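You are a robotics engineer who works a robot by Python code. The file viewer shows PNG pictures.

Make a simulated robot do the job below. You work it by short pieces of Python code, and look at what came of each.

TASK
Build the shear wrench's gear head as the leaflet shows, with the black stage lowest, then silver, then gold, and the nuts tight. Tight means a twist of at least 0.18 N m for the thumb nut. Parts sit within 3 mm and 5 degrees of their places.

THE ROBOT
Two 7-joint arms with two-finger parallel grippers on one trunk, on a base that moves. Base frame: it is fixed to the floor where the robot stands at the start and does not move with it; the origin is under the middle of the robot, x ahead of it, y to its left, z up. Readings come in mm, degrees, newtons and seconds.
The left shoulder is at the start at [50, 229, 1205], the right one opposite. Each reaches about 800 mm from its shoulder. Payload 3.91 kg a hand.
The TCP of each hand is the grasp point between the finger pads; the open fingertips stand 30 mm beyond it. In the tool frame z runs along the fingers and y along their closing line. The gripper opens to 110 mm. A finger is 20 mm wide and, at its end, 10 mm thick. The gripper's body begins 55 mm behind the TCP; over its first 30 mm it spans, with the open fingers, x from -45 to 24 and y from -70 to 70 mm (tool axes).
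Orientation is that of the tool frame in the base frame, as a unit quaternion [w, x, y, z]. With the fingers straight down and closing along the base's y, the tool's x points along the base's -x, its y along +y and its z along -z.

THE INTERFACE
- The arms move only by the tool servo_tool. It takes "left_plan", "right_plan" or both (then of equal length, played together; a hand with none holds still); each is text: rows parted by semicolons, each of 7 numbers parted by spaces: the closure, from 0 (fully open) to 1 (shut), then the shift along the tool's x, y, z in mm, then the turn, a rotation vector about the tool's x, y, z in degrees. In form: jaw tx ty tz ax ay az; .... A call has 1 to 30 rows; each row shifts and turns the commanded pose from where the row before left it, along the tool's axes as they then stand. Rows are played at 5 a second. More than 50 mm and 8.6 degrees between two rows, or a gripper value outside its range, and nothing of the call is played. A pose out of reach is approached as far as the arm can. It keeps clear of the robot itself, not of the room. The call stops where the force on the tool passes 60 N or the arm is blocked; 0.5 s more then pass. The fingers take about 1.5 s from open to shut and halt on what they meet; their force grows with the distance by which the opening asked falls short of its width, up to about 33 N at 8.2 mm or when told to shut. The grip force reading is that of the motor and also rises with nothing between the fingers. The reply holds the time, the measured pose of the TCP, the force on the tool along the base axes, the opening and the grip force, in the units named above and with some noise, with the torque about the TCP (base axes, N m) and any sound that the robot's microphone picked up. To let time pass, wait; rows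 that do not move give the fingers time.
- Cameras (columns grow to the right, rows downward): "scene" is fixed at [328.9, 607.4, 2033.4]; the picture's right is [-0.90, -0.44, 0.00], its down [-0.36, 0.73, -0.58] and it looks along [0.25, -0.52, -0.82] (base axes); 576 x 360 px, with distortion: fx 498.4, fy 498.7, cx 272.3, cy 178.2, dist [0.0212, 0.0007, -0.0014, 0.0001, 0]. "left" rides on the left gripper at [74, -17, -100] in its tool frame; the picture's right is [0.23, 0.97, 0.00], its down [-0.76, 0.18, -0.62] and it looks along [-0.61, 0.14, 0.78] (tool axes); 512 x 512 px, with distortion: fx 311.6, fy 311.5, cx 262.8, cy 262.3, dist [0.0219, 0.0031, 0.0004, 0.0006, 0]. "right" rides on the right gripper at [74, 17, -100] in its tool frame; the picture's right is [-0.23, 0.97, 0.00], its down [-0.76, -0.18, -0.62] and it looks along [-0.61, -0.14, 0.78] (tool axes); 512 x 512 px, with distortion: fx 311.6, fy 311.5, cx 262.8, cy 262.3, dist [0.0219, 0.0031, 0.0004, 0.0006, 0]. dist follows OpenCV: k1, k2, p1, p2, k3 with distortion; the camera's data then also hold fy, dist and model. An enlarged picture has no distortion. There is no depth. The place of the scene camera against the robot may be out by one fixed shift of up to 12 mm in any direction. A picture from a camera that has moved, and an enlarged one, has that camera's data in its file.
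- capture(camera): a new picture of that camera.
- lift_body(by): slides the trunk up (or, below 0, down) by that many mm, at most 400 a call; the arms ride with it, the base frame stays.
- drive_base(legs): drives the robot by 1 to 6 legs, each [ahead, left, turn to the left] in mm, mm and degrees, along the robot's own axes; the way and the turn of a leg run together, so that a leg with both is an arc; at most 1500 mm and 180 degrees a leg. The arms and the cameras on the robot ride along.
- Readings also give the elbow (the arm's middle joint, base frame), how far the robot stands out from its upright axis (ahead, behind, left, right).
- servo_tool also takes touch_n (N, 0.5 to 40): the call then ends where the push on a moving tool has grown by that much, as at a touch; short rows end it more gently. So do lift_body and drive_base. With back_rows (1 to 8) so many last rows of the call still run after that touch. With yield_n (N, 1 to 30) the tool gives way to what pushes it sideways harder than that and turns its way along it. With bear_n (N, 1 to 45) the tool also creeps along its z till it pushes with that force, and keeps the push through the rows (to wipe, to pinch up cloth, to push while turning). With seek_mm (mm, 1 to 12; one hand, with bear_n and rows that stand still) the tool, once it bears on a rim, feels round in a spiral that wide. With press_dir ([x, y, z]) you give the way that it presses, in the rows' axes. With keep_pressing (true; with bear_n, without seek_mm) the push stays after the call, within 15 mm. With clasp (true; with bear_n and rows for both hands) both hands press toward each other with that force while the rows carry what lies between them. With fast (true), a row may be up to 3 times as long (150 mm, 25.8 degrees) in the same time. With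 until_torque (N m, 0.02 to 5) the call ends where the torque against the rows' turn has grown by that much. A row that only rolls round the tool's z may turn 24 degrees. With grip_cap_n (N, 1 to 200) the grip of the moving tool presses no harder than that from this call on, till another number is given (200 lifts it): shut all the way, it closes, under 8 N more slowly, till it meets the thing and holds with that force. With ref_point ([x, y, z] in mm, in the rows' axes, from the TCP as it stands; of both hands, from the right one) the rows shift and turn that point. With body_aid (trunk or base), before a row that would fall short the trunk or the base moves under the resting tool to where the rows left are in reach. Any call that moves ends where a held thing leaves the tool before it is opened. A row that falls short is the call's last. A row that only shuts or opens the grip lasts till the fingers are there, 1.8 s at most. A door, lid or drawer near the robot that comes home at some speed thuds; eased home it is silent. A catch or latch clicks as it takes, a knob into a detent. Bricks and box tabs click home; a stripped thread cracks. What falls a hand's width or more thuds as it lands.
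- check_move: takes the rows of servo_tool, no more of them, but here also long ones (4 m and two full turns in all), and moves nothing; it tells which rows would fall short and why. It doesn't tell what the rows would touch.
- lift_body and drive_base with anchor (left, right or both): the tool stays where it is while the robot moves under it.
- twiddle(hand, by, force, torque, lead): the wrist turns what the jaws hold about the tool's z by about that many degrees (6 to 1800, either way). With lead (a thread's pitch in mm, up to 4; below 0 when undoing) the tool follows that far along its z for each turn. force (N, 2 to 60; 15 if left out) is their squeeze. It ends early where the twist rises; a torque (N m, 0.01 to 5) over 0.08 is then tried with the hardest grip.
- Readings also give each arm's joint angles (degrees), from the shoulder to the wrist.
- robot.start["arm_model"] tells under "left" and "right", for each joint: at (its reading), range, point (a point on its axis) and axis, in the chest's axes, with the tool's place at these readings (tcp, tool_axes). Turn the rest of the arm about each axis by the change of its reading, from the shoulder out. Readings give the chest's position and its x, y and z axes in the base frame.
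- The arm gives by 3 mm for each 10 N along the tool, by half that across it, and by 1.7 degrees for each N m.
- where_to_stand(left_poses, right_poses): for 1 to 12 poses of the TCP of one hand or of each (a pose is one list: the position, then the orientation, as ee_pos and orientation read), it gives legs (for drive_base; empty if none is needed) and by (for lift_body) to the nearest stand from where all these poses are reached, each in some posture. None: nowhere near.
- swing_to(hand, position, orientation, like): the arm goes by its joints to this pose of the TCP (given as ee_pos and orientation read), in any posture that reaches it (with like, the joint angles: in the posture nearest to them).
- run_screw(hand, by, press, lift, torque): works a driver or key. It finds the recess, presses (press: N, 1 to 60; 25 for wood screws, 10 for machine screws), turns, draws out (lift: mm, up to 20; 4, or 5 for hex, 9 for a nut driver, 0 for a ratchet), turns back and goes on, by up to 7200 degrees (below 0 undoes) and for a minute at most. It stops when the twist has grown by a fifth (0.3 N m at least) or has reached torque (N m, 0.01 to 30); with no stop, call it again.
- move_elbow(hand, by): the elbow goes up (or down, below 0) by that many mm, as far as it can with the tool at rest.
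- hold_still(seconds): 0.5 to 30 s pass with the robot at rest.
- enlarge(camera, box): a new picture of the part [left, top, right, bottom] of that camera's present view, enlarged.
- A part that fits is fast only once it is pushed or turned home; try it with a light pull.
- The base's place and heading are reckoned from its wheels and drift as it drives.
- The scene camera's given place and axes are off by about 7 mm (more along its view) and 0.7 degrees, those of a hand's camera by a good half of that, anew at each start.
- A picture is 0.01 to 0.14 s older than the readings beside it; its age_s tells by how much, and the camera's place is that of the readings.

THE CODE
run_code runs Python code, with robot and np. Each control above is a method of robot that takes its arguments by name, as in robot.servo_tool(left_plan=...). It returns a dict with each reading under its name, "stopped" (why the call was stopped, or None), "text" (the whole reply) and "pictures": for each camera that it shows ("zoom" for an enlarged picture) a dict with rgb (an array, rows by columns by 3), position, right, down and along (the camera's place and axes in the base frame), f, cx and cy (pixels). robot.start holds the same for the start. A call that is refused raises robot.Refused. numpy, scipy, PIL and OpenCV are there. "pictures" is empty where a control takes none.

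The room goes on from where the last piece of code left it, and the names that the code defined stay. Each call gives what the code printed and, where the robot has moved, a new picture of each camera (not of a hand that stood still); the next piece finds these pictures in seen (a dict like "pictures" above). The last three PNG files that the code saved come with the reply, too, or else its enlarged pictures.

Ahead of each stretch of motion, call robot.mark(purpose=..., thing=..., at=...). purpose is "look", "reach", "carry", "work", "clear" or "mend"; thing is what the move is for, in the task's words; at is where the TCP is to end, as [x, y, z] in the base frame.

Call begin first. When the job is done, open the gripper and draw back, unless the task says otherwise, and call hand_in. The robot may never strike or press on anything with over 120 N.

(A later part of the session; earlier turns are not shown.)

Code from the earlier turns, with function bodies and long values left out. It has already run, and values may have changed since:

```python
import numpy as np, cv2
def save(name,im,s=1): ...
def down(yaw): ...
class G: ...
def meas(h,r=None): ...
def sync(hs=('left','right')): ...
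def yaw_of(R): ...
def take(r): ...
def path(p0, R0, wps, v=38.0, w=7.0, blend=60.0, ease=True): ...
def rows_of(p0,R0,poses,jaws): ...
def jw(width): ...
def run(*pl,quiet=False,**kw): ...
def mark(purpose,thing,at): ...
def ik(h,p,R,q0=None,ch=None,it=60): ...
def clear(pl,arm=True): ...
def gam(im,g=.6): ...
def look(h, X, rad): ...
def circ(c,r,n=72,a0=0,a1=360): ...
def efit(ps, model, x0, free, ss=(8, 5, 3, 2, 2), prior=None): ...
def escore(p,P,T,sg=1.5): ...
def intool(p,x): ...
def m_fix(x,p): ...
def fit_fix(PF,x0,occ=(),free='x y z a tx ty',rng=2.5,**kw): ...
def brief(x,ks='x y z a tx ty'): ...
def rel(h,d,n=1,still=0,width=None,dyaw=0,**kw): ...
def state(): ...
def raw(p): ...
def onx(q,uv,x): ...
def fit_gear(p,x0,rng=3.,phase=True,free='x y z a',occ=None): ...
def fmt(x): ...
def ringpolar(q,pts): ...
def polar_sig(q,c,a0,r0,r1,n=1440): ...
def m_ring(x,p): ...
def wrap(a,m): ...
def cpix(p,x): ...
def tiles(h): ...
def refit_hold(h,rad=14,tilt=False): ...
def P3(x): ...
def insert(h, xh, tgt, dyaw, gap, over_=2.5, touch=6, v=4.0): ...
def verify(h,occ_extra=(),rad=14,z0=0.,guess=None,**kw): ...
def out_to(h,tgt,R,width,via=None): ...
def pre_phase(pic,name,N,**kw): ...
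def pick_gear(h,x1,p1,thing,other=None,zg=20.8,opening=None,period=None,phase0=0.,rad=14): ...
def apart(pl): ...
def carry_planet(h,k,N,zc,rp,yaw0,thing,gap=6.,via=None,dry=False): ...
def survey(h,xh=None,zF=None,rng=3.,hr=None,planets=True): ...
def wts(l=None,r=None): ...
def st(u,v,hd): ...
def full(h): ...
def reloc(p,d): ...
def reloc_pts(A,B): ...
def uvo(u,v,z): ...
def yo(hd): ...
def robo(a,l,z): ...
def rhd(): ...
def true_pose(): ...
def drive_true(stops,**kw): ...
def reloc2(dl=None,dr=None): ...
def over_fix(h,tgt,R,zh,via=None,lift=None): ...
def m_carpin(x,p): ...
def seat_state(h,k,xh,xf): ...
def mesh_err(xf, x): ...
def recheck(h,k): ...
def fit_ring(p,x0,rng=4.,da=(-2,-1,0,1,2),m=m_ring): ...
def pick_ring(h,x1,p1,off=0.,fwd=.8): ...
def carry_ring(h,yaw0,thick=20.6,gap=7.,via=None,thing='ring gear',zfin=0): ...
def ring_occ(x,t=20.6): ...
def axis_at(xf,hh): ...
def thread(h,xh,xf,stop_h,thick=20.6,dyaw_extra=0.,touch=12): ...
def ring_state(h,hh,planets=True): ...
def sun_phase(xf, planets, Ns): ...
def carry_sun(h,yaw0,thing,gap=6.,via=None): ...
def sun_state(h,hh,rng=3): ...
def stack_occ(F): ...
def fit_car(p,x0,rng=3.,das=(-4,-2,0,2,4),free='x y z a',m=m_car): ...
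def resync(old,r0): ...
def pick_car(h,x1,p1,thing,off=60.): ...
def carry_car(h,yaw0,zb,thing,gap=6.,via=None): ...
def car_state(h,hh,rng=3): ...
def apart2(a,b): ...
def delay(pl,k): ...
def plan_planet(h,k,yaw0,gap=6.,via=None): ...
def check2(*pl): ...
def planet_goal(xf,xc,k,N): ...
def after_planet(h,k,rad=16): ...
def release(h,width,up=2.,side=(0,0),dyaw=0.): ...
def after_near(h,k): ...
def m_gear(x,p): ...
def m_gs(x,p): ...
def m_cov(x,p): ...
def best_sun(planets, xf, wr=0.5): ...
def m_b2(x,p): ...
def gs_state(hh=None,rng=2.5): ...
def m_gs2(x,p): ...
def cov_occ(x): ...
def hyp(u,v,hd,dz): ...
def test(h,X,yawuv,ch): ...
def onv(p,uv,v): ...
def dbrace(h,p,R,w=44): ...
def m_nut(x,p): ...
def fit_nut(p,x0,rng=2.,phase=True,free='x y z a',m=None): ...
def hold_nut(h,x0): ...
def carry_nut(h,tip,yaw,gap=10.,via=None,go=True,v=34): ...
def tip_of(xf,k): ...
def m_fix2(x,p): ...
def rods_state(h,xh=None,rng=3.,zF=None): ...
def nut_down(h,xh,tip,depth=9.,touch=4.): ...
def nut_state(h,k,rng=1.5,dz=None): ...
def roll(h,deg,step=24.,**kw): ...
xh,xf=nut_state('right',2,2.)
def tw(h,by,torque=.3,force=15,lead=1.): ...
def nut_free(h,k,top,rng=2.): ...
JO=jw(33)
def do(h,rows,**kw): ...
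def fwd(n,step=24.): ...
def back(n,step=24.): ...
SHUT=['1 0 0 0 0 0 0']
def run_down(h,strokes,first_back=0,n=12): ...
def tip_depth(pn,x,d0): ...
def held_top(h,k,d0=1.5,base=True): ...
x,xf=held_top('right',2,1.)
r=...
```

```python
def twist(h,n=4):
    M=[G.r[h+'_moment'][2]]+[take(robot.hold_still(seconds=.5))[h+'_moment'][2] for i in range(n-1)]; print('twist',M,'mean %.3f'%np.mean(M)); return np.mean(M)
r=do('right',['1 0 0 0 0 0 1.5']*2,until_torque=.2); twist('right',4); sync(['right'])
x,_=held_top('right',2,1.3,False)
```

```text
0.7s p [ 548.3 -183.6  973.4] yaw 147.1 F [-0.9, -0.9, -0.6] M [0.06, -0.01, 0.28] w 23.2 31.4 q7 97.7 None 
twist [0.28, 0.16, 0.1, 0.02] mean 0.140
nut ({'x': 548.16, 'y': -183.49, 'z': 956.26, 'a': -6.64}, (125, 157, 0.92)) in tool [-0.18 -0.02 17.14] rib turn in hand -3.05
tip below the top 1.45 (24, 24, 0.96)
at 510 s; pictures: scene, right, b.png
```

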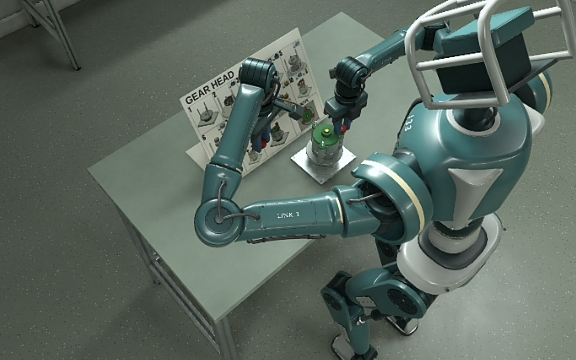

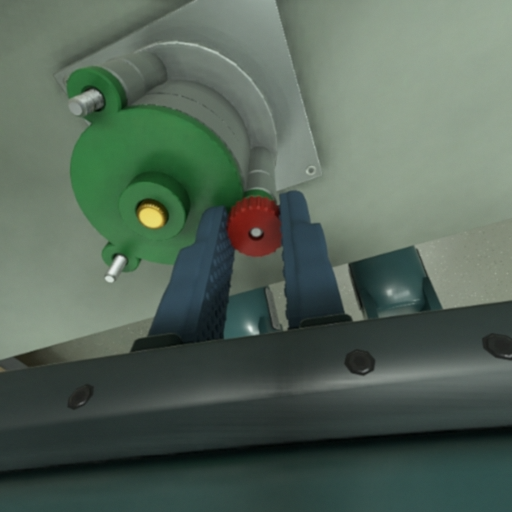

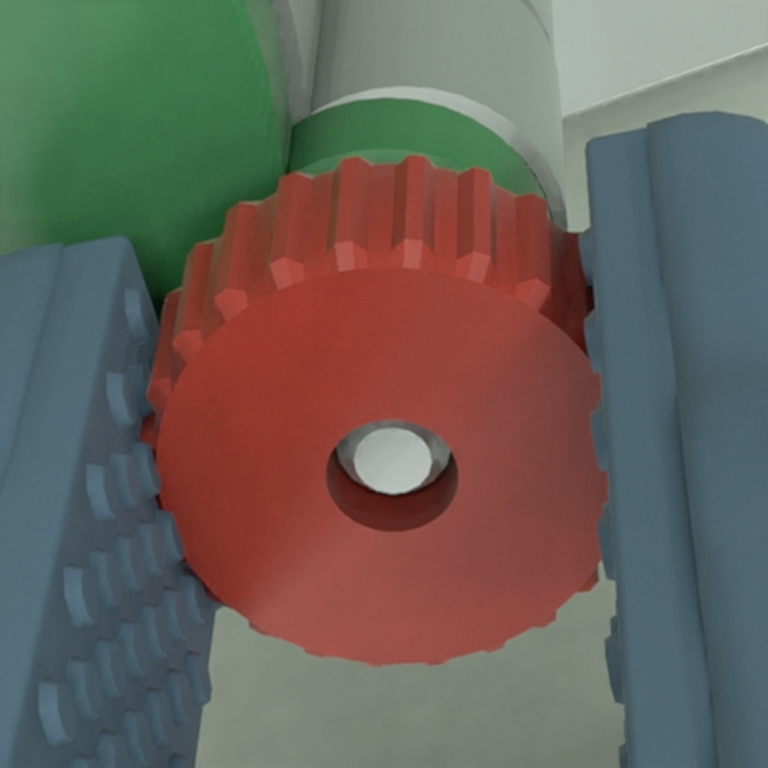

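```python
G.nuts=[2]; xfR=dict(G.Fh['right'])
def spin_path(p0,y0,pts,y1,v=34.,w=20.,blend=30.,f0=0.,f1=1.):
    # poses along rounded corners, the yaw running from y0 to y1 (unwrapped) between the fractions f0 and f1
    I=down(0); P=[q[0] for q in path(p0,I,[(p,I) for p in pts],v=v,blend=blend)]
    need=int(np.ceil(abs(y1-y0)/w/(f1-f0)))
    if need>len(P): P=[q[0] for q in path(p0,I,[(p,I) for p in pts],v=v*(len(P)-1.5)/(need-1),blend=blend)]
    n=len(P); return [(p,down(y0+(y1-y0)*np.clip(((i+1)/n-f0)/(f1-f0),0,1))) for i,p in enumerate(P)]
def nut_exit(h,trv,y1,width=42):
    p0,R0=G.cmd[h]; y0=yaw_of(R0); q7=G.r[h+'_joint angles'][6]; s=1 if h=='left' else -1
    y1=min((y1+360*k for k in (-1,0,1)),key=lambda y:abs(q7+s*(y-y0)+100))
    ps=[(p0+[0,0,10],down(y0)),(p0+[0,0,32],down(y0))]
    ps+=spin_path(ps[-1][0],y0,[np.r_[p0[:2]+(trv-p0)[:2]*.25,p0[2]+85],trv],y1); print('exit yaw',y0,y1)
    return dict(h=h,poses=ps,jaws=[JO]*2+[jw(width)]*(len(ps)-2))
def nut_entry(h,tip,q7goal,gap=9.,via=()):
    H=G.hold[h]; p0,R0=G.cmd[h]; y0=yaw_of(R0); s=1 if h=='left' else -1
    q,e=ik(h,np.r_[tip[:2],tip[2]+24],down(y0)); y1=y0+s*(q7goal-q[6]); R=down(y1); tcp=np.r_[tip[:2],tip[2]+gap+17]-R@H['t']; print('entry yaw',y0,y1,q.round())
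    ps=[(p0,down(y0))][:0]+spin_path(p0,y0,list(via)+[tcp+[0,0,30]],y1,f0=.08)+[(tcp+[0,0,14],R),(tcp,R)]
    return dict(h=h,poses=ps,jaws=[G.jaw[h]]*len(ps))
mark('clear','thumb nut',robo(360,-230,1145)); r=do('right',['%.4f 0 0 0 0 0 0'%JO]); G.jaw['right']=JO; sync()
b=nut_exit('right',robo(360,-230,1145),rhd()-15)
a=nut_entry('left',tip_of(xfR,1),148); a=delay(a,5)
clear(a); clear(b); apart2(a,b); ok=check2(a,b); print(len(a['poses']),len(b['poses']))
print(rows_of(*G.cmd['left'],a['poses'],a['jaws'])); print(rows_of(*G.cmd['right'],b['poses'],b['jaws']))
```

```text
0.6s p [ 548.3 -183.5  973.4] yaw 146.6 F [-0.4, -0.3, -1.2] M [-0.01, -0.01, 0.0] w 33.1 0.0 q7 98.1 None 
exit yaw 146.64541213671345 320.4
entry yaw -9.641787127543871 213.15123635706112 [ 83.  24. -90. 115. -97.  90. -75.]
left clear: hand-leaflet 166 arm-leaflet 240 hand-base 13 ik err 0.3 q [ 95.  24. -97. 115. -88.  83. 148.]
right clear: hand-leaflet 136 arm-leaflet 232 hand-base 0 ik err 0.2 q [ 89.  56. -62. 120. -76. 114. -98.]
hands apart 125
20 rows: every row is in reach
20 11
['1.0000 0.000 0.000 0.000 0.000 0.000 0.000', '1.0000 0.000 0.000 0.000 0.000 0.000 0.000', '1.0000 0.000 0.000 0.000 0.000 0.000 0.000', '1.0000 0.000 0.000 0.000 0.000 0.000 0.000', '1.0000 0.000 0.000 0.000 0.000 0.000 0.000', '1.0000 3.282 -10.125 5.783 -0.134 -0.219 0.000', '1.0000 5.506 -16.898 9.578 0.000 0.000 -17.883', '1.0000 10.429 -14.391 9.578 0.000 0.000 -18.628', '1.0000 14.479 -10.305 9.578 0.000 0.000 -18.628', '1.0000 17.013 -5.141 9.578 0.000 0.000 -18.628', '1.0000 17.763 0.563 9.578 0.000 0.000 -18.628', '1.0000 16.653 6.208 9.578 0.000 0.000 -18.628', '1.0000 13.798 11.202 9.578 0.000 0.000 -18.628', '1.0000 9.497 15.022 9.578 0.000 0.000 -18.628', '1.0000 4.201 17.269 9.578 0.000 0.000 -18.628',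 '1.0000 -1.535 17.706 9.578 0.000 0.000 -18.628', '1.0000 -7.111 16.288 9.578 0.000 0.000 -18.628', '1.0000 -4.776 5.265 3.831 0.000 0.000 -18.628', '1.0000 0.000 0.000 16.000 0.000 0.000 0.000', '1.0000 0.000 0.000 14.000 0.000 0.000 0.000']
['0.7000 0.000 0.000 -10.000 0.000 0.000 -0.000', '0.7000 0.000 0.000 -22.000 0.000 0.000 0.000', '0.6182 2.296 12.100 -13.363 0.000 0.000 -19.306', '0.6182 -3.065 20.360 -22.194 0.000 0.000 -19.306', '0.6182 -10.525 19.907 -19.809 0.000 0.000 -19.306', '0.6182 -18.515 17.161 -16.436 0.000 0.000 -19.306', '0.6182 -23.909 10.407 -15.409 0.000 0.000 -19.306', '0.6182 -26.005 1.917 -15.409 0.000 0.000 -19.306', '0.6182 -25.176 -6.789 -15.409 0.000 0.000 -19.306', '0.6182 -21.516 -14.731 -15.409 0.000 0.000 -19.306', '0.6182 -6.174 -8.406 -6.163 0.000 0.000 -19.306']
at 510 s; pictures: scene, right
```

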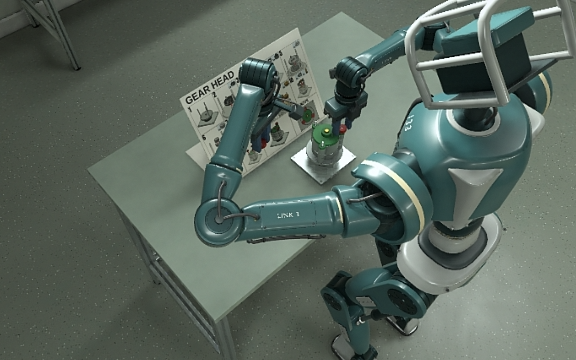

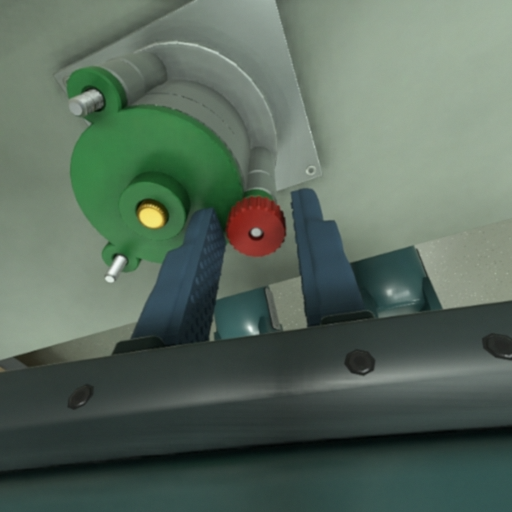

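```python
mark('carry','thumb nut',a['poses'][-1][0]-[0,0,21])
run(a,b)
G.Fh['left']=dict(xfR)
ph,xh=refit_hold('left',22,True); xf,xc=rods_state('left',xh,4.); print('nut - tip',P3(xh)-tip_of(xf,1))
pz=look('left',tip_of(xf,2)-[0,0,8],22); save('b.png',gam(pz['rgb'],.6),1.6)
```

```text
Traceback (most recent call last):
  File "code166", line 2, in <module>
    run(a,b)
    ~~~^^^^^
  File "code16", line 79, in run
    r=take(robot.servo_tool(**args,**kw))
           ~~~~~~~~~~~~~~~~^^^^^^^^^^^^^
Refused: row 3 steps farther than a row can; nothing moved
at 510 s; pictures: scene
```

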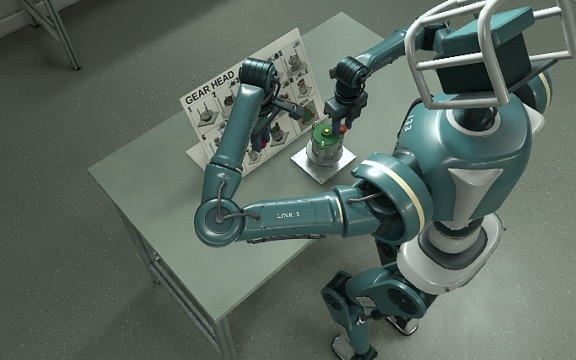

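```python
spin_path.__defaults__=(34.,8.4,30.,0.,1.)
def spin_path(p0,y0,pts,y1,v=34.,w=8.4,blend=30.,f0=0.,f1=1.):
    I=down(0); L=[p0]+list(pts); ln=sum(np.linalg.norm(L[i+1]-L[i]) for i in range(len(pts)))
    need=int(np.ceil(abs(y1-y0)/w/(f1-f0))); P=[q[0] for q in path(p0,I,[(p,I) for p in pts],v=min(v,ln/max(need-1.01,1)),blend=blend)]
    n=len(P); assert n>=need; return [(p,down(y0+(y1-y0)*np.clip(((i+1)/n-f0)/(f1-f0),0,1))) for i,p in enumerate(P)]
def nut_entry(h,tip,q7goal,gap=9.,via=()):
    H=G.hold[h]; p0,R0=G.cmd[h]; y0=yaw_of(R0); s=1 if h=='left' else -1
    q,e=ik(h,np.r_[tip[:2],tip[2]+24],down(y0)); y1=y0+s*(q7goal-q[6]); R=down(y1); tcp=np.r_[tip[:2],tip[2]+gap+17]-R@H['t']; print('entry yaw',y0,y1,q.round())
    ps=spin_path(p0,y0,list(via)+[tcp+[0,0,30],tcp],y1,blend=15)
    return dict(h=h,poses=ps,jaws=[G.jaw[h]]*len(ps))
b=nut_exit('right',robo(360,-230,1145),rhd()-15)
a=nut_entry('left',tip_of(xfR,1),148); a=delay(a,2)
clear(a); clear(b); apart2(a,b); print(len(a['poses']),len(b['poses'])); ok=len(a['poses'])<=30 and check2(a,b)
```

```text
exit yaw 146.64541213671345 320.4
entry yaw -9.641787127543871 213.15123635706112 [ 83.  24. -90. 115. -97.  90. -75.]
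left clear: hand-leaflet 164 arm-leaflet 240 hand-base 13 ik err 0.2 q [ 94.  24. -97. 115. -89.  84. 148.]
right clear: hand-leaflet 136 arm-leaflet 232 hand-base 0 ik err 0.3 q [ 88.  56. -60. 120. -76. 115. -98.]
hands apart 61
29 23
29 rows: every row is in reach
at 510 s; pictures: scene
```

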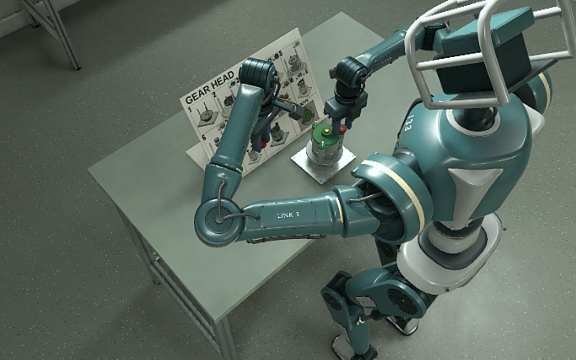

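```python
mark('carry','thumb nut',a['poses'][-1][0]-[0,0,21])
run(a,b)
G.Fh['left']=dict(xfR)
ph,xh=refit_hold('left',22,True); xf,xc=rods_state('left',xh,4.); print('nut - tip',P3(xh)-tip_of(xf,1))
pz=look('left',tip_of(xf,2)-[0,0,8],22); save('b.png',gam(pz['rgb'],.6),1.6)
```

```text
left p [ 578.4 -114.5  997.6] uv [580.7 102.4] yaw -147.01 tilt [0.22 0.07] F [-0.4, -0.6, -1.0] M [-0.01, 0.01, 0.01] w 24.2 32.7 | cmd-p [2.1  0.26 1.27] q [ 92  24 -96 115 -90  85 149] stop None
right p [ 472.1 -363.8 1146.9] uv [ 571.7 -168.5] yaw -39.62 tilt [0.04 0.11] F [-0.1, 0.5, 0.3] M [0.0, 0.01, -0.03] w 42.2 0.0 | cmd-p [ 1.08 -0.09 -1.9 ] q [ 101   59  -76  120  -73  107 -100] stop None
held ({'x': 580.48, 'y': -114.3, 'z': 980.74, 'a': -2.98}, (145, 157, 0.93)) moved in hand [-0.03  0.01  0.02] -1.2
  tilt ({'x': 580.5, 'y': -114.27, 'z': 980.81, 'a': -2.99, 'tx': 0.25, 'ty': -0.18}, (144, 157, 0.94))
cover ({'x': 586.58, 'y': -157.18, 'z': 938.78, 'a': -24.97}, (156, 229, 0.93)) base ({'x': 586.2, 'y': -157.26, 'z': 869.93, 'a': -24.93, 'tx': 0.38, 'ty': -0.05}, (109, 654, 0.94)) cover off [0.44 0.54 0.1 ]
nut - tip [-1.76 -0.3  25.8 ]
at 517 s; pictures: scene, right, left, a.png, b.png
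```

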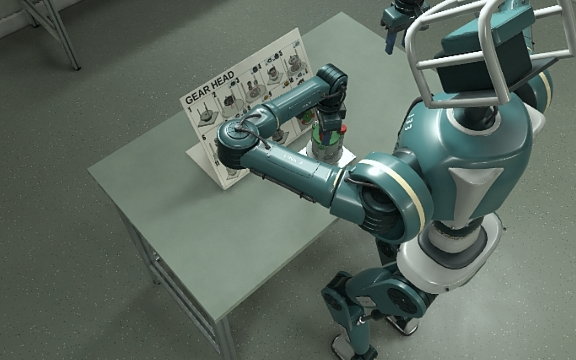

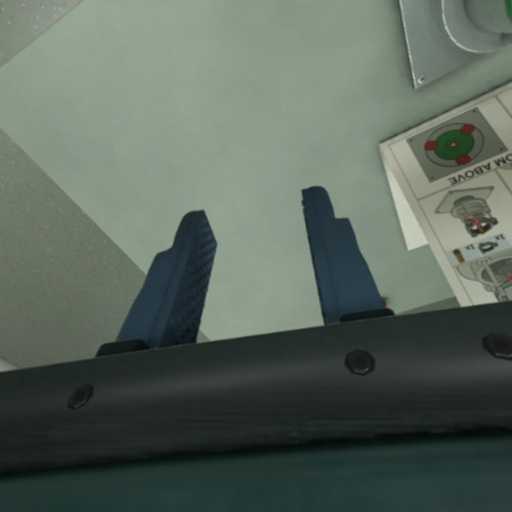

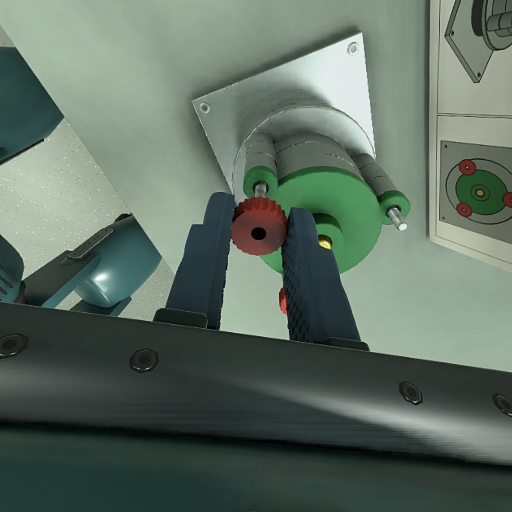

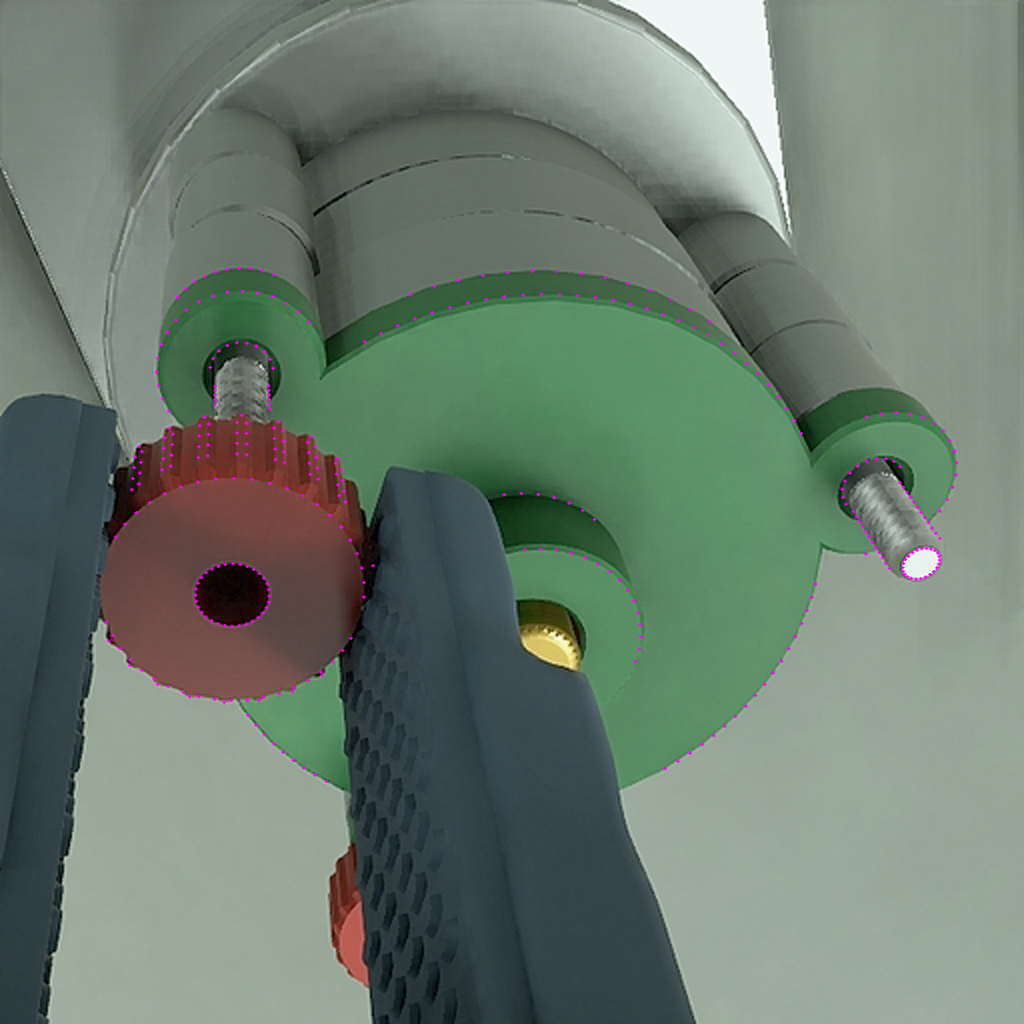

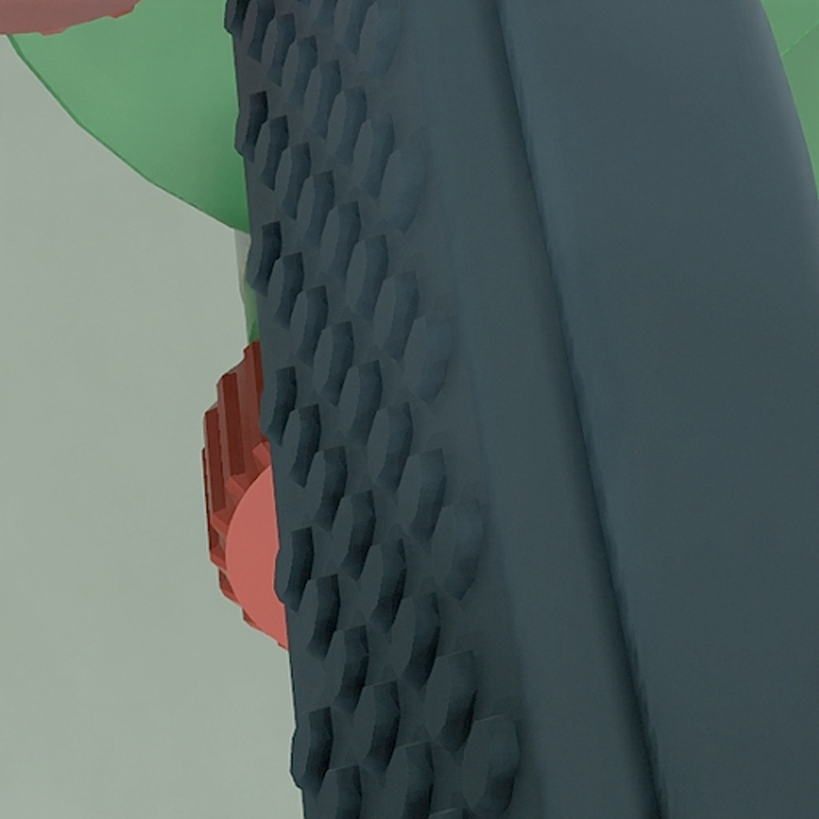

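```python
def nut_down(h,xh,tip,touch=4.):
    p0,R=G.cmd[h]; d=tip+[0,0,17]-P3(xh); gap=-d[2]; print('shift',d.round(2))
    ps=[(p0+[d[0]*.6,d[1]*.6,-gap*.25],R),(p0+[d[0],d[1],-gap*.55],R)]+[(p0+d-[0,0,z],R) for z in (-1.5,0,1.5,3.5,6.5,9.,10.3,11.3,12.3,13.3,14.3,15.3,15.3,15.3)]
    mark('carry','thumb nut',p0+d-[0,0,11.5]); return run(dict(h=h,poses=ps,jaws=[G.jaw[h]]*len(ps)),touch_n=touch)
r=nut_down('left',xh,tip_of(xf,1))
xh,xf=nut_state('left',1,3.)
```

```text
shift [ 1.76  0.3  -8.8 ]
left p [ 580.3 -114.2  977.9] uv [582.3 103.4] yaw -147.23 tilt [0.22 0.06] F [0.0, 0.5, 0.3] M [-0.01, 0.01, -0.01] w 24.3 33.2 | cmd-p [ 1.96  0.26 -3.14] q [ 90  24 -98 115 -93  83 148] stop stopped in row 13 (left hand): the force on the tool changed by as much as was asked; the commanded pose now lies on the row's line, as far along as the tool got
held ({'x': 580.09, 'y': -114.4, 'z': 959.64, 'a': -0.97}, (134, 157, 0.85)) moved in hand [-0.22  0.01  0.15] 1.15
  tilt ({'x': 580.09, 'y': -114.4, 'z': 959.64, 'a': -1.01, 'tx': 0.06, 'ty': 0.07}, (134, 157, 0.84))
cover ({'x': 584.08, 'y': -157.76, 'z': 937.82, 'a': -25.13}, (134, 221, 0.94)) base ({'x': 583.53, 'y': -158.32, 'z': 868.3, 'a': -25.15, 'tx': 0.49, 'ty': 0.02}, (96, 576, 0.93)) cover off [0.52 1.15 0.76]
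nut - tip [0.24 0.81 6.34] nut top over plate 91.34
at 520 s; pictures: scene, left, a.png
```

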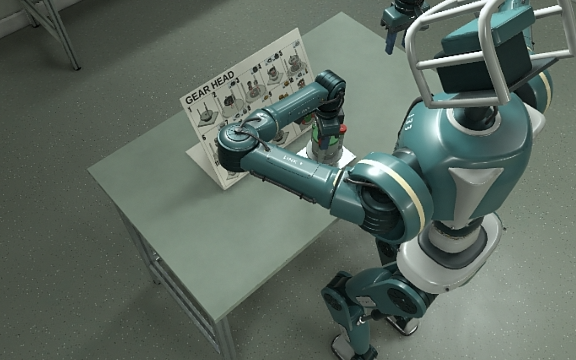

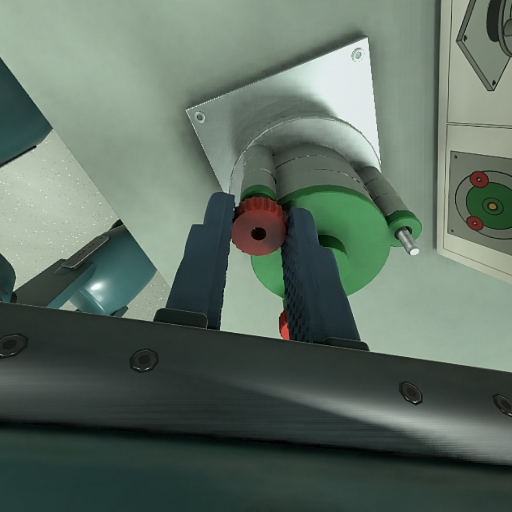

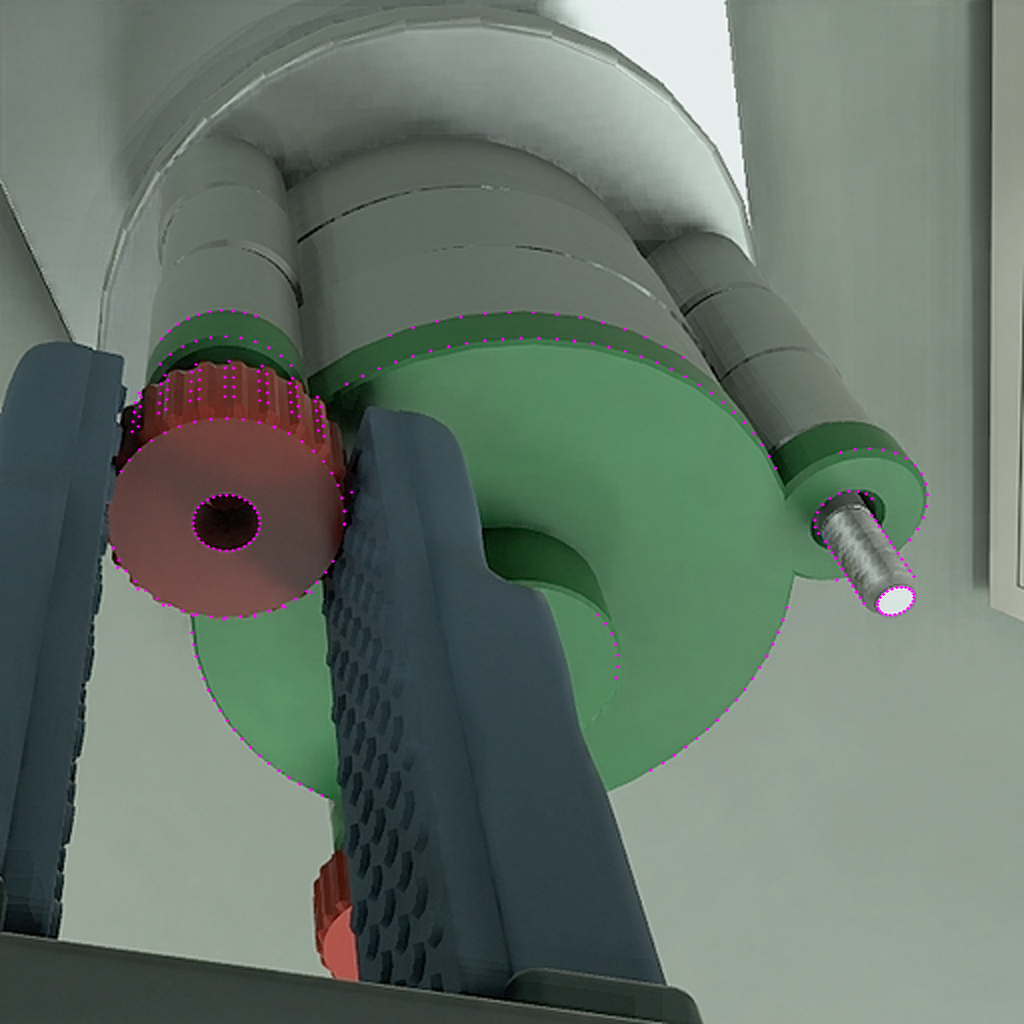

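```python
mark('work','thumb nut',G.cmd['left'][0]-[0,0,4])
z0=xh['z']-xc['z']
r=do('left',['1 0 0 0 0 0 23.08']*13,bear_n=3.5,until_torque=.12,ref_point=[-.2,0,0]); sync(['left'])
x,xf=held_top('left',1,4.7)
```

```text
3.4s p [ 581.5 -113.9  977.5] yaw -87.2 F [-1.9, 1.9, 2.9] M [0.04, 0.01, 0.05] w 24.3 33.6 q7 -152.2 None 
nut ({'x': 581.44, 'y': -114.2, 'z': 959.3, 'a': -4.95}, (146, 157, 0.99)) in tool [-0.35 -0.01 18.2 ] rib turn in hand 7.10
tip below the top 4.71 (11, 24, 1.0)
cover ({'x': 585.32, 'y': -157.68, 'z': 938.27, 'a': -25.4}, (104, 220, 0.91)) base ({'x': 584.58, 'y': -158.1, 'z': 868.36, 'a': -25.35, 'tx': 0.0, 'ty': 0.2}, (72, 720, 0.92)) cover off [0.5  0.42 1.16]
- tip [0.12 0.05 5.94] top 90.94
at 523 s; pictures: scene, left, a.png, b.png
```

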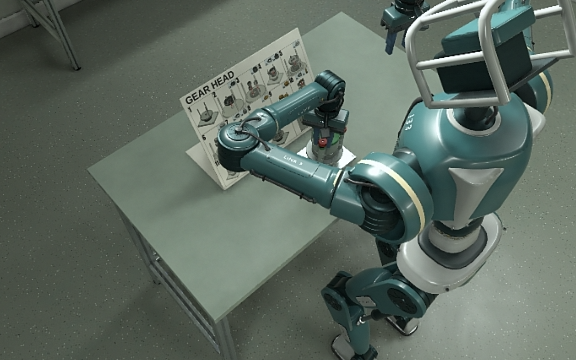

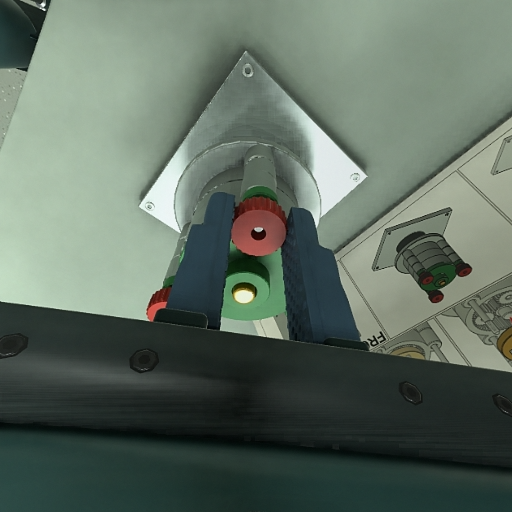

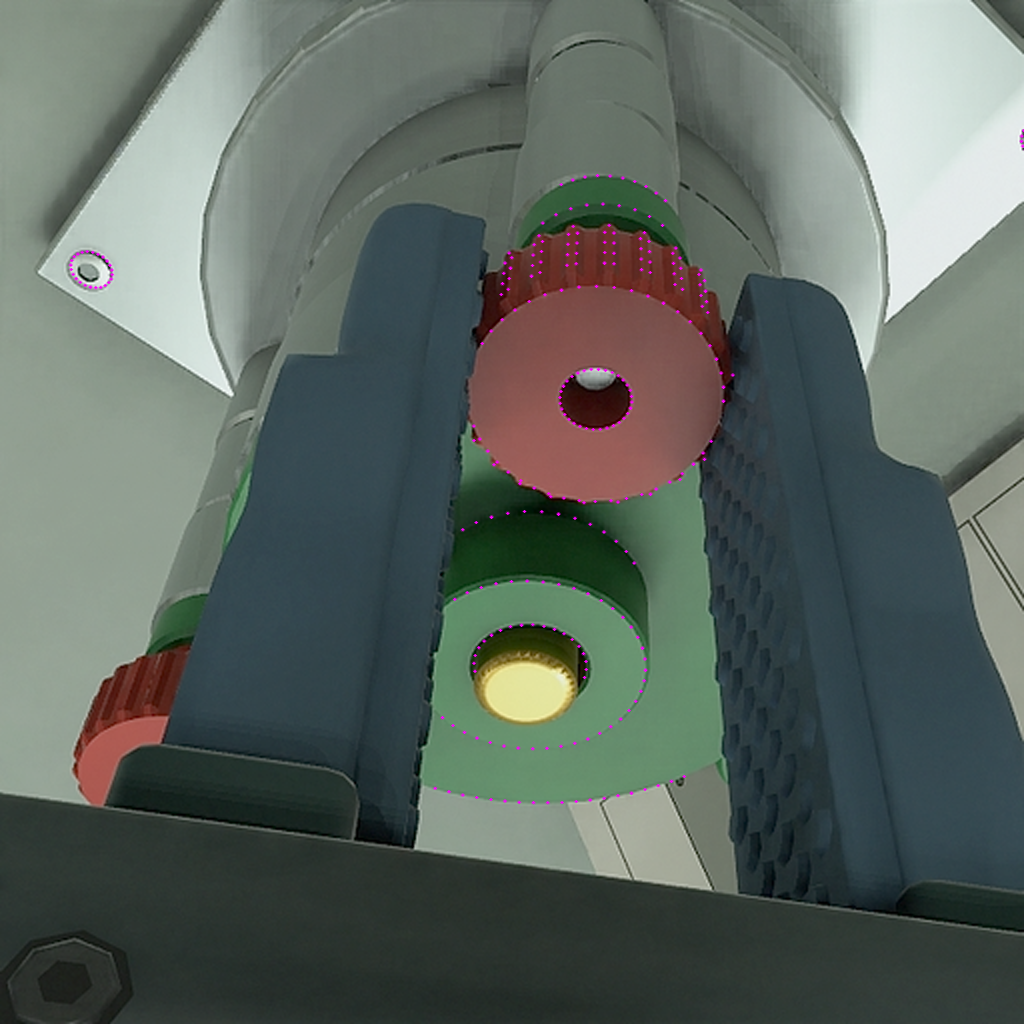

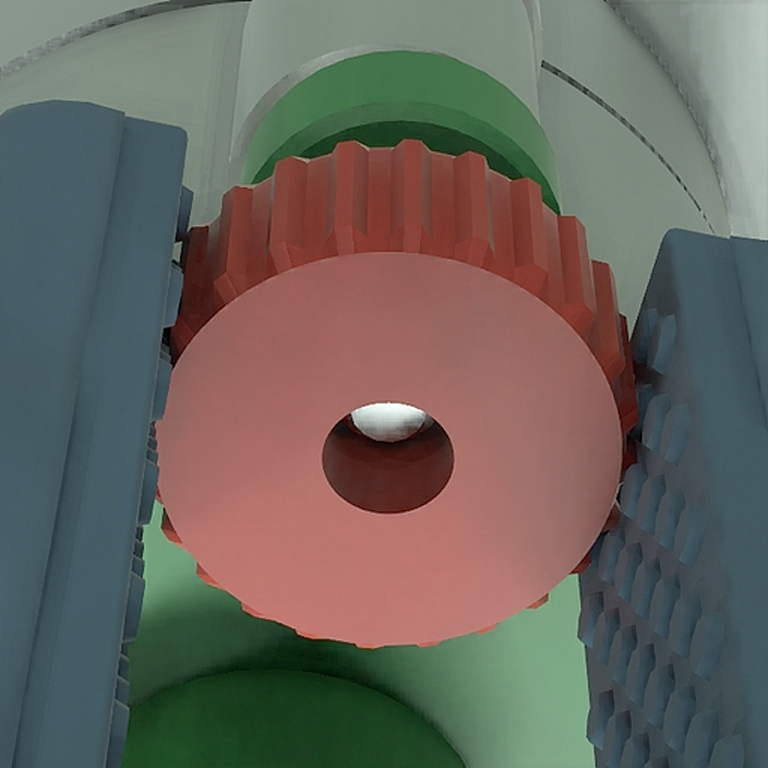

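```python
def run_down(h,strokes,n=13,step=23.08,up=0.):
    for i in range(strokes):
        bk=back(n,step)
        if i==0 and up: bk[1]='%.4f 0 0 %.2f 0 0 %.2f'%(JO,-up,-step)
        r=do(h,bk+SHUT+fwd(n,step),until_torque=.1,grip_cap_n=15); G.jaw[h]=1.
        if r['stopped']: break
    sync([h]); return r
r=run_down('left',2,up=.8)
x,xf=held_top('left',1,3.05,False)
if not r['stopped']:
    r=run_down('left',2)
    x,xf=held_top('left',1,1.5)
```

```text
7.0s p [ 580.6 -115.5  975.8] yaw -86.9 F [1.1, -0.1, 0.1] M [-0.01, 0.02, 0.01] w 25.3 13.1 q7 -151.9 None 
7.4s p [ 580.9 -113.2  975.1] yaw -87.0 F [-0.9, 2.5, 4.5] M [-0.01, -0.01, 0.01] w 23.4 14.3 q7 -152.0 None 
nut ({'x': 580.88, 'y': -113.31, 'z': 957.38, 'a': -0.09}, (142, 157, 0.97)) in tool [-0.15 -0.01 17.72] rib turn in hand -3.19
tip below the top 3.04 (24, 24, 0.79)
7.5s p [ 581.6 -113.4  974.2] yaw -87.0 F [-1.1, 2.5, 3.5] M [-0.06, 0.01, 0.01] w 24.5 15.9 q7 -152.0 None 
7.5s p [ 581.5 -113.7  973.6] yaw -54.4 F [1.1, -1.3, -0.5] M [0.08, -0.02, -0.09] w 23.6 12.2 q7 -119.2 stopped in row 28 (left hand): the torque grew by the amount asked; the commanded pose is now the measured one 
nut ({'x': 581.35, 'y': -113.45, 'z': 957.81, 'a': 3.8}, (143, 157, 0.99)) in tool [ 0.29  0.01 15.79] rib turn in hand -2.14
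tip below the top 1.53 (24, 24, 1.0)
cover ({'x': 586.39, 'y': -158.24, 'z': 939.03, 'a': -24.57}, (79, 213, 0.82)) base ({'x': 584.98, 'y': -157.47, 'z': 871.09, 'a': -24.94, 'tx': -0.07, 'ty': 0.01}, (69, 720, 0.87)) cover off [ 1.39 -0.85 -0.8 ]
- tip [0.23 0.1  1.72] top 86.72
at 552 s; pictures: scene, left, a.png, b.png
```

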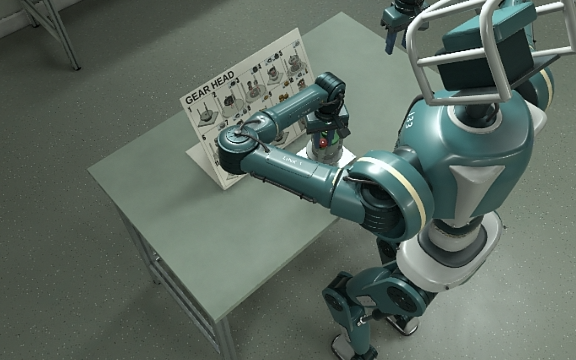

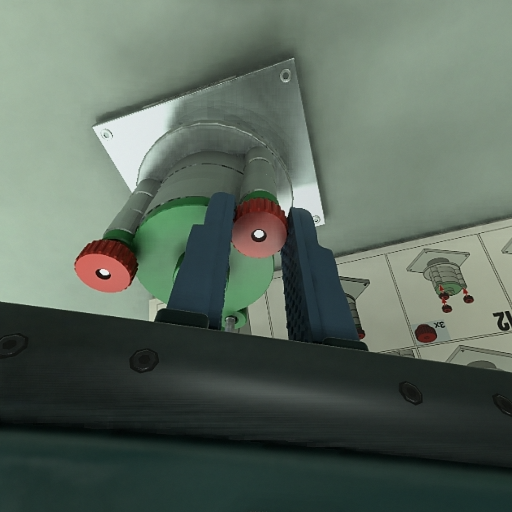

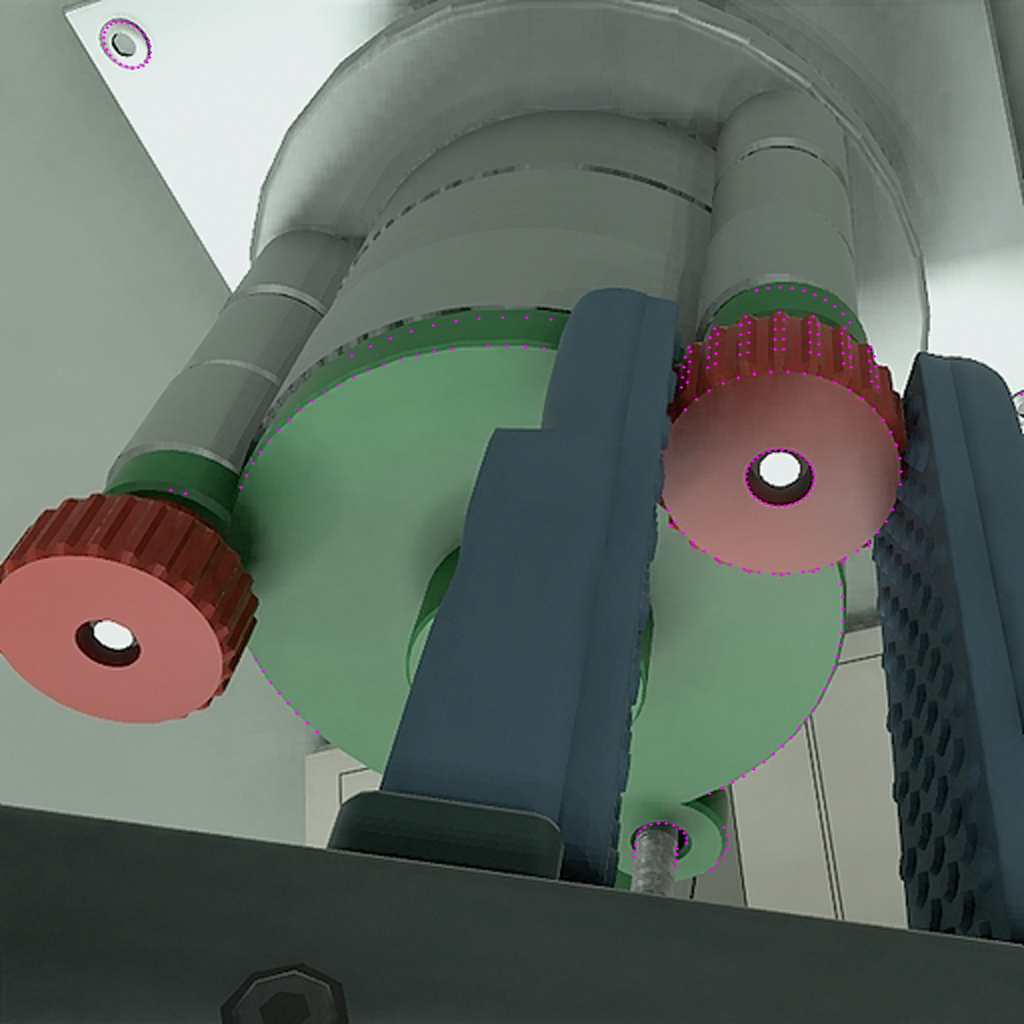

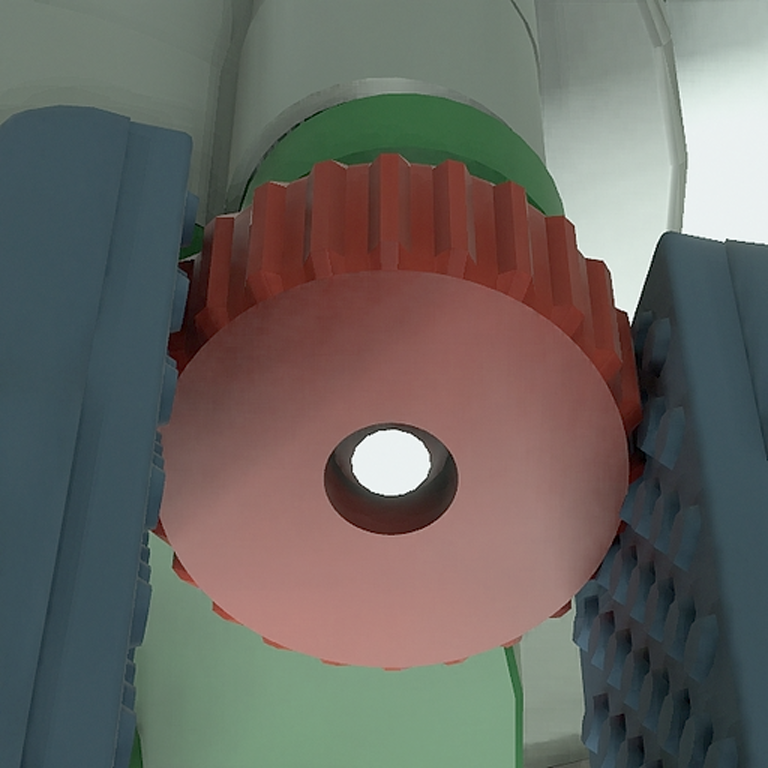

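```python
def tighten(h,k):
    r=do(h,SHUT*2,grip_cap_n=200); y0=yaw_of(meas(h)[1])
    r=do(h,['1 0 0 0 0 0 1.2']*28,until_torque=.3); print('turned %.1f'%wrap(y0-yaw_of(meas(h)[1]),360))
    r=do(h,['1 0 0 0 0 0 1.2']*2); sync([h]); return r
a0=x['a']; r=tighten('left',1)
x,_=held_top('left',1,1.5,False)
```

```text
0.5s p [ 581.5 -113.7  973.6] yaw -54.0 F [-1.5, 0.8, 0.3] M [0.04, 0.01, -0.09] w 23.3 31.3 q7 -118.9 None 
8.6s p [ 581.5 -113.7  973.5] yaw -78.4 F [-0.8, 0.4, -0.6] M [0.01, -0.08, -0.1] w 23.3 31.4 q7 -143.2 stopped in row 21 (left hand): the torque grew by the amount asked; the commanded pose is now the measured one 
turned 24.4
0.9s p [ 581.5 -113.7  973.5] yaw -80.0 F [-0.5, -0.3, 0.1] M [-0.01, 0.18, 0.24] w 23.3 31.3 q7 -144.8 None 
nut ({'x': 581.47, 'y': -113.44, 'z': 957.72, 'a': -6.81}, (136, 157, 0.99)) in tool [ 0.28  0.01 15.78] rib turn in hand -1.97
tip below the top 1.49 (24, 24, 1.0)
at 562 s; pictures: scene, left, b.png
```

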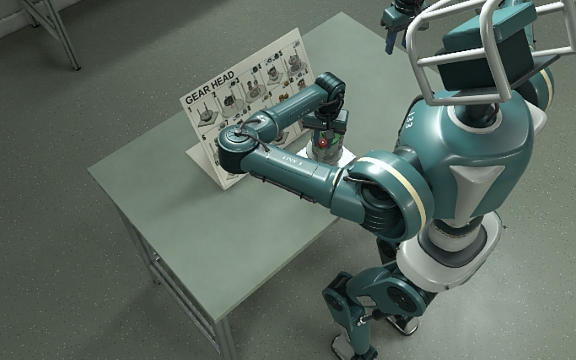

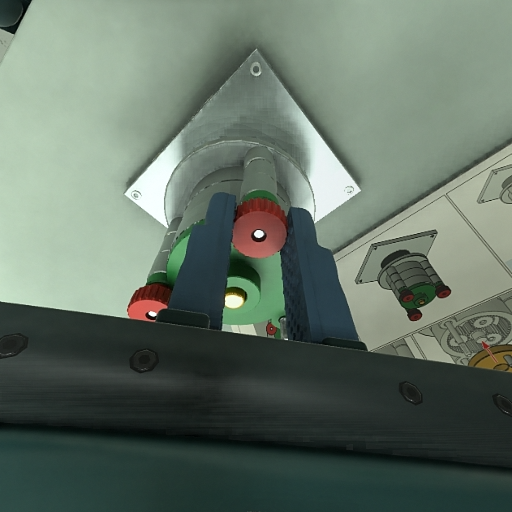

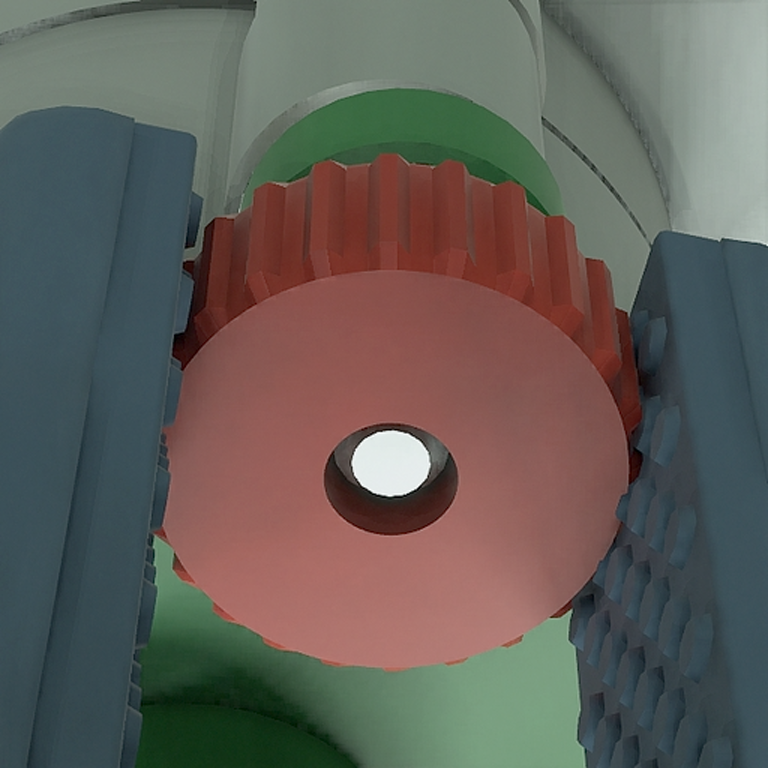

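```python
M=[]
for i in range(6):
    r=do('left',['1 0 0 0 0 0 1.5']*2); M.append(r['left_moment'][2])
    if len(M)>=2 and np.mean(M[-2:])>=.31 or r['stopped'] or M[-1]>.4: break
sync(['left']); x,_=held_top('left',1,1.5,False)
```

```text
0.7s p [ 581.5 -113.7  973.5] yaw -82.9 F [-0.7, 0.4, -0.2] M [0.0, -0.06, 0.34] w 23.3 31.2 q7 -147.8 None 
0.6s p [ 581.5 -113.7  973.5] yaw -85.6 F [0.4, 0.9, 0.0] M [-0.05, -0.23, 0.37] w 23.3 31.5 q7 -150.5 None 
nut ({'x': 581.51, 'y': -113.4, 'z': 957.8, 'a': 2.69}, (137, 157, 0.96)) in tool [ 0.32 -0.   15.7 ] rib turn in hand -1.95
tip below the top 1.48 (24, 24, 1.0)
at 564 s; pictures: scene, left, b.png
```

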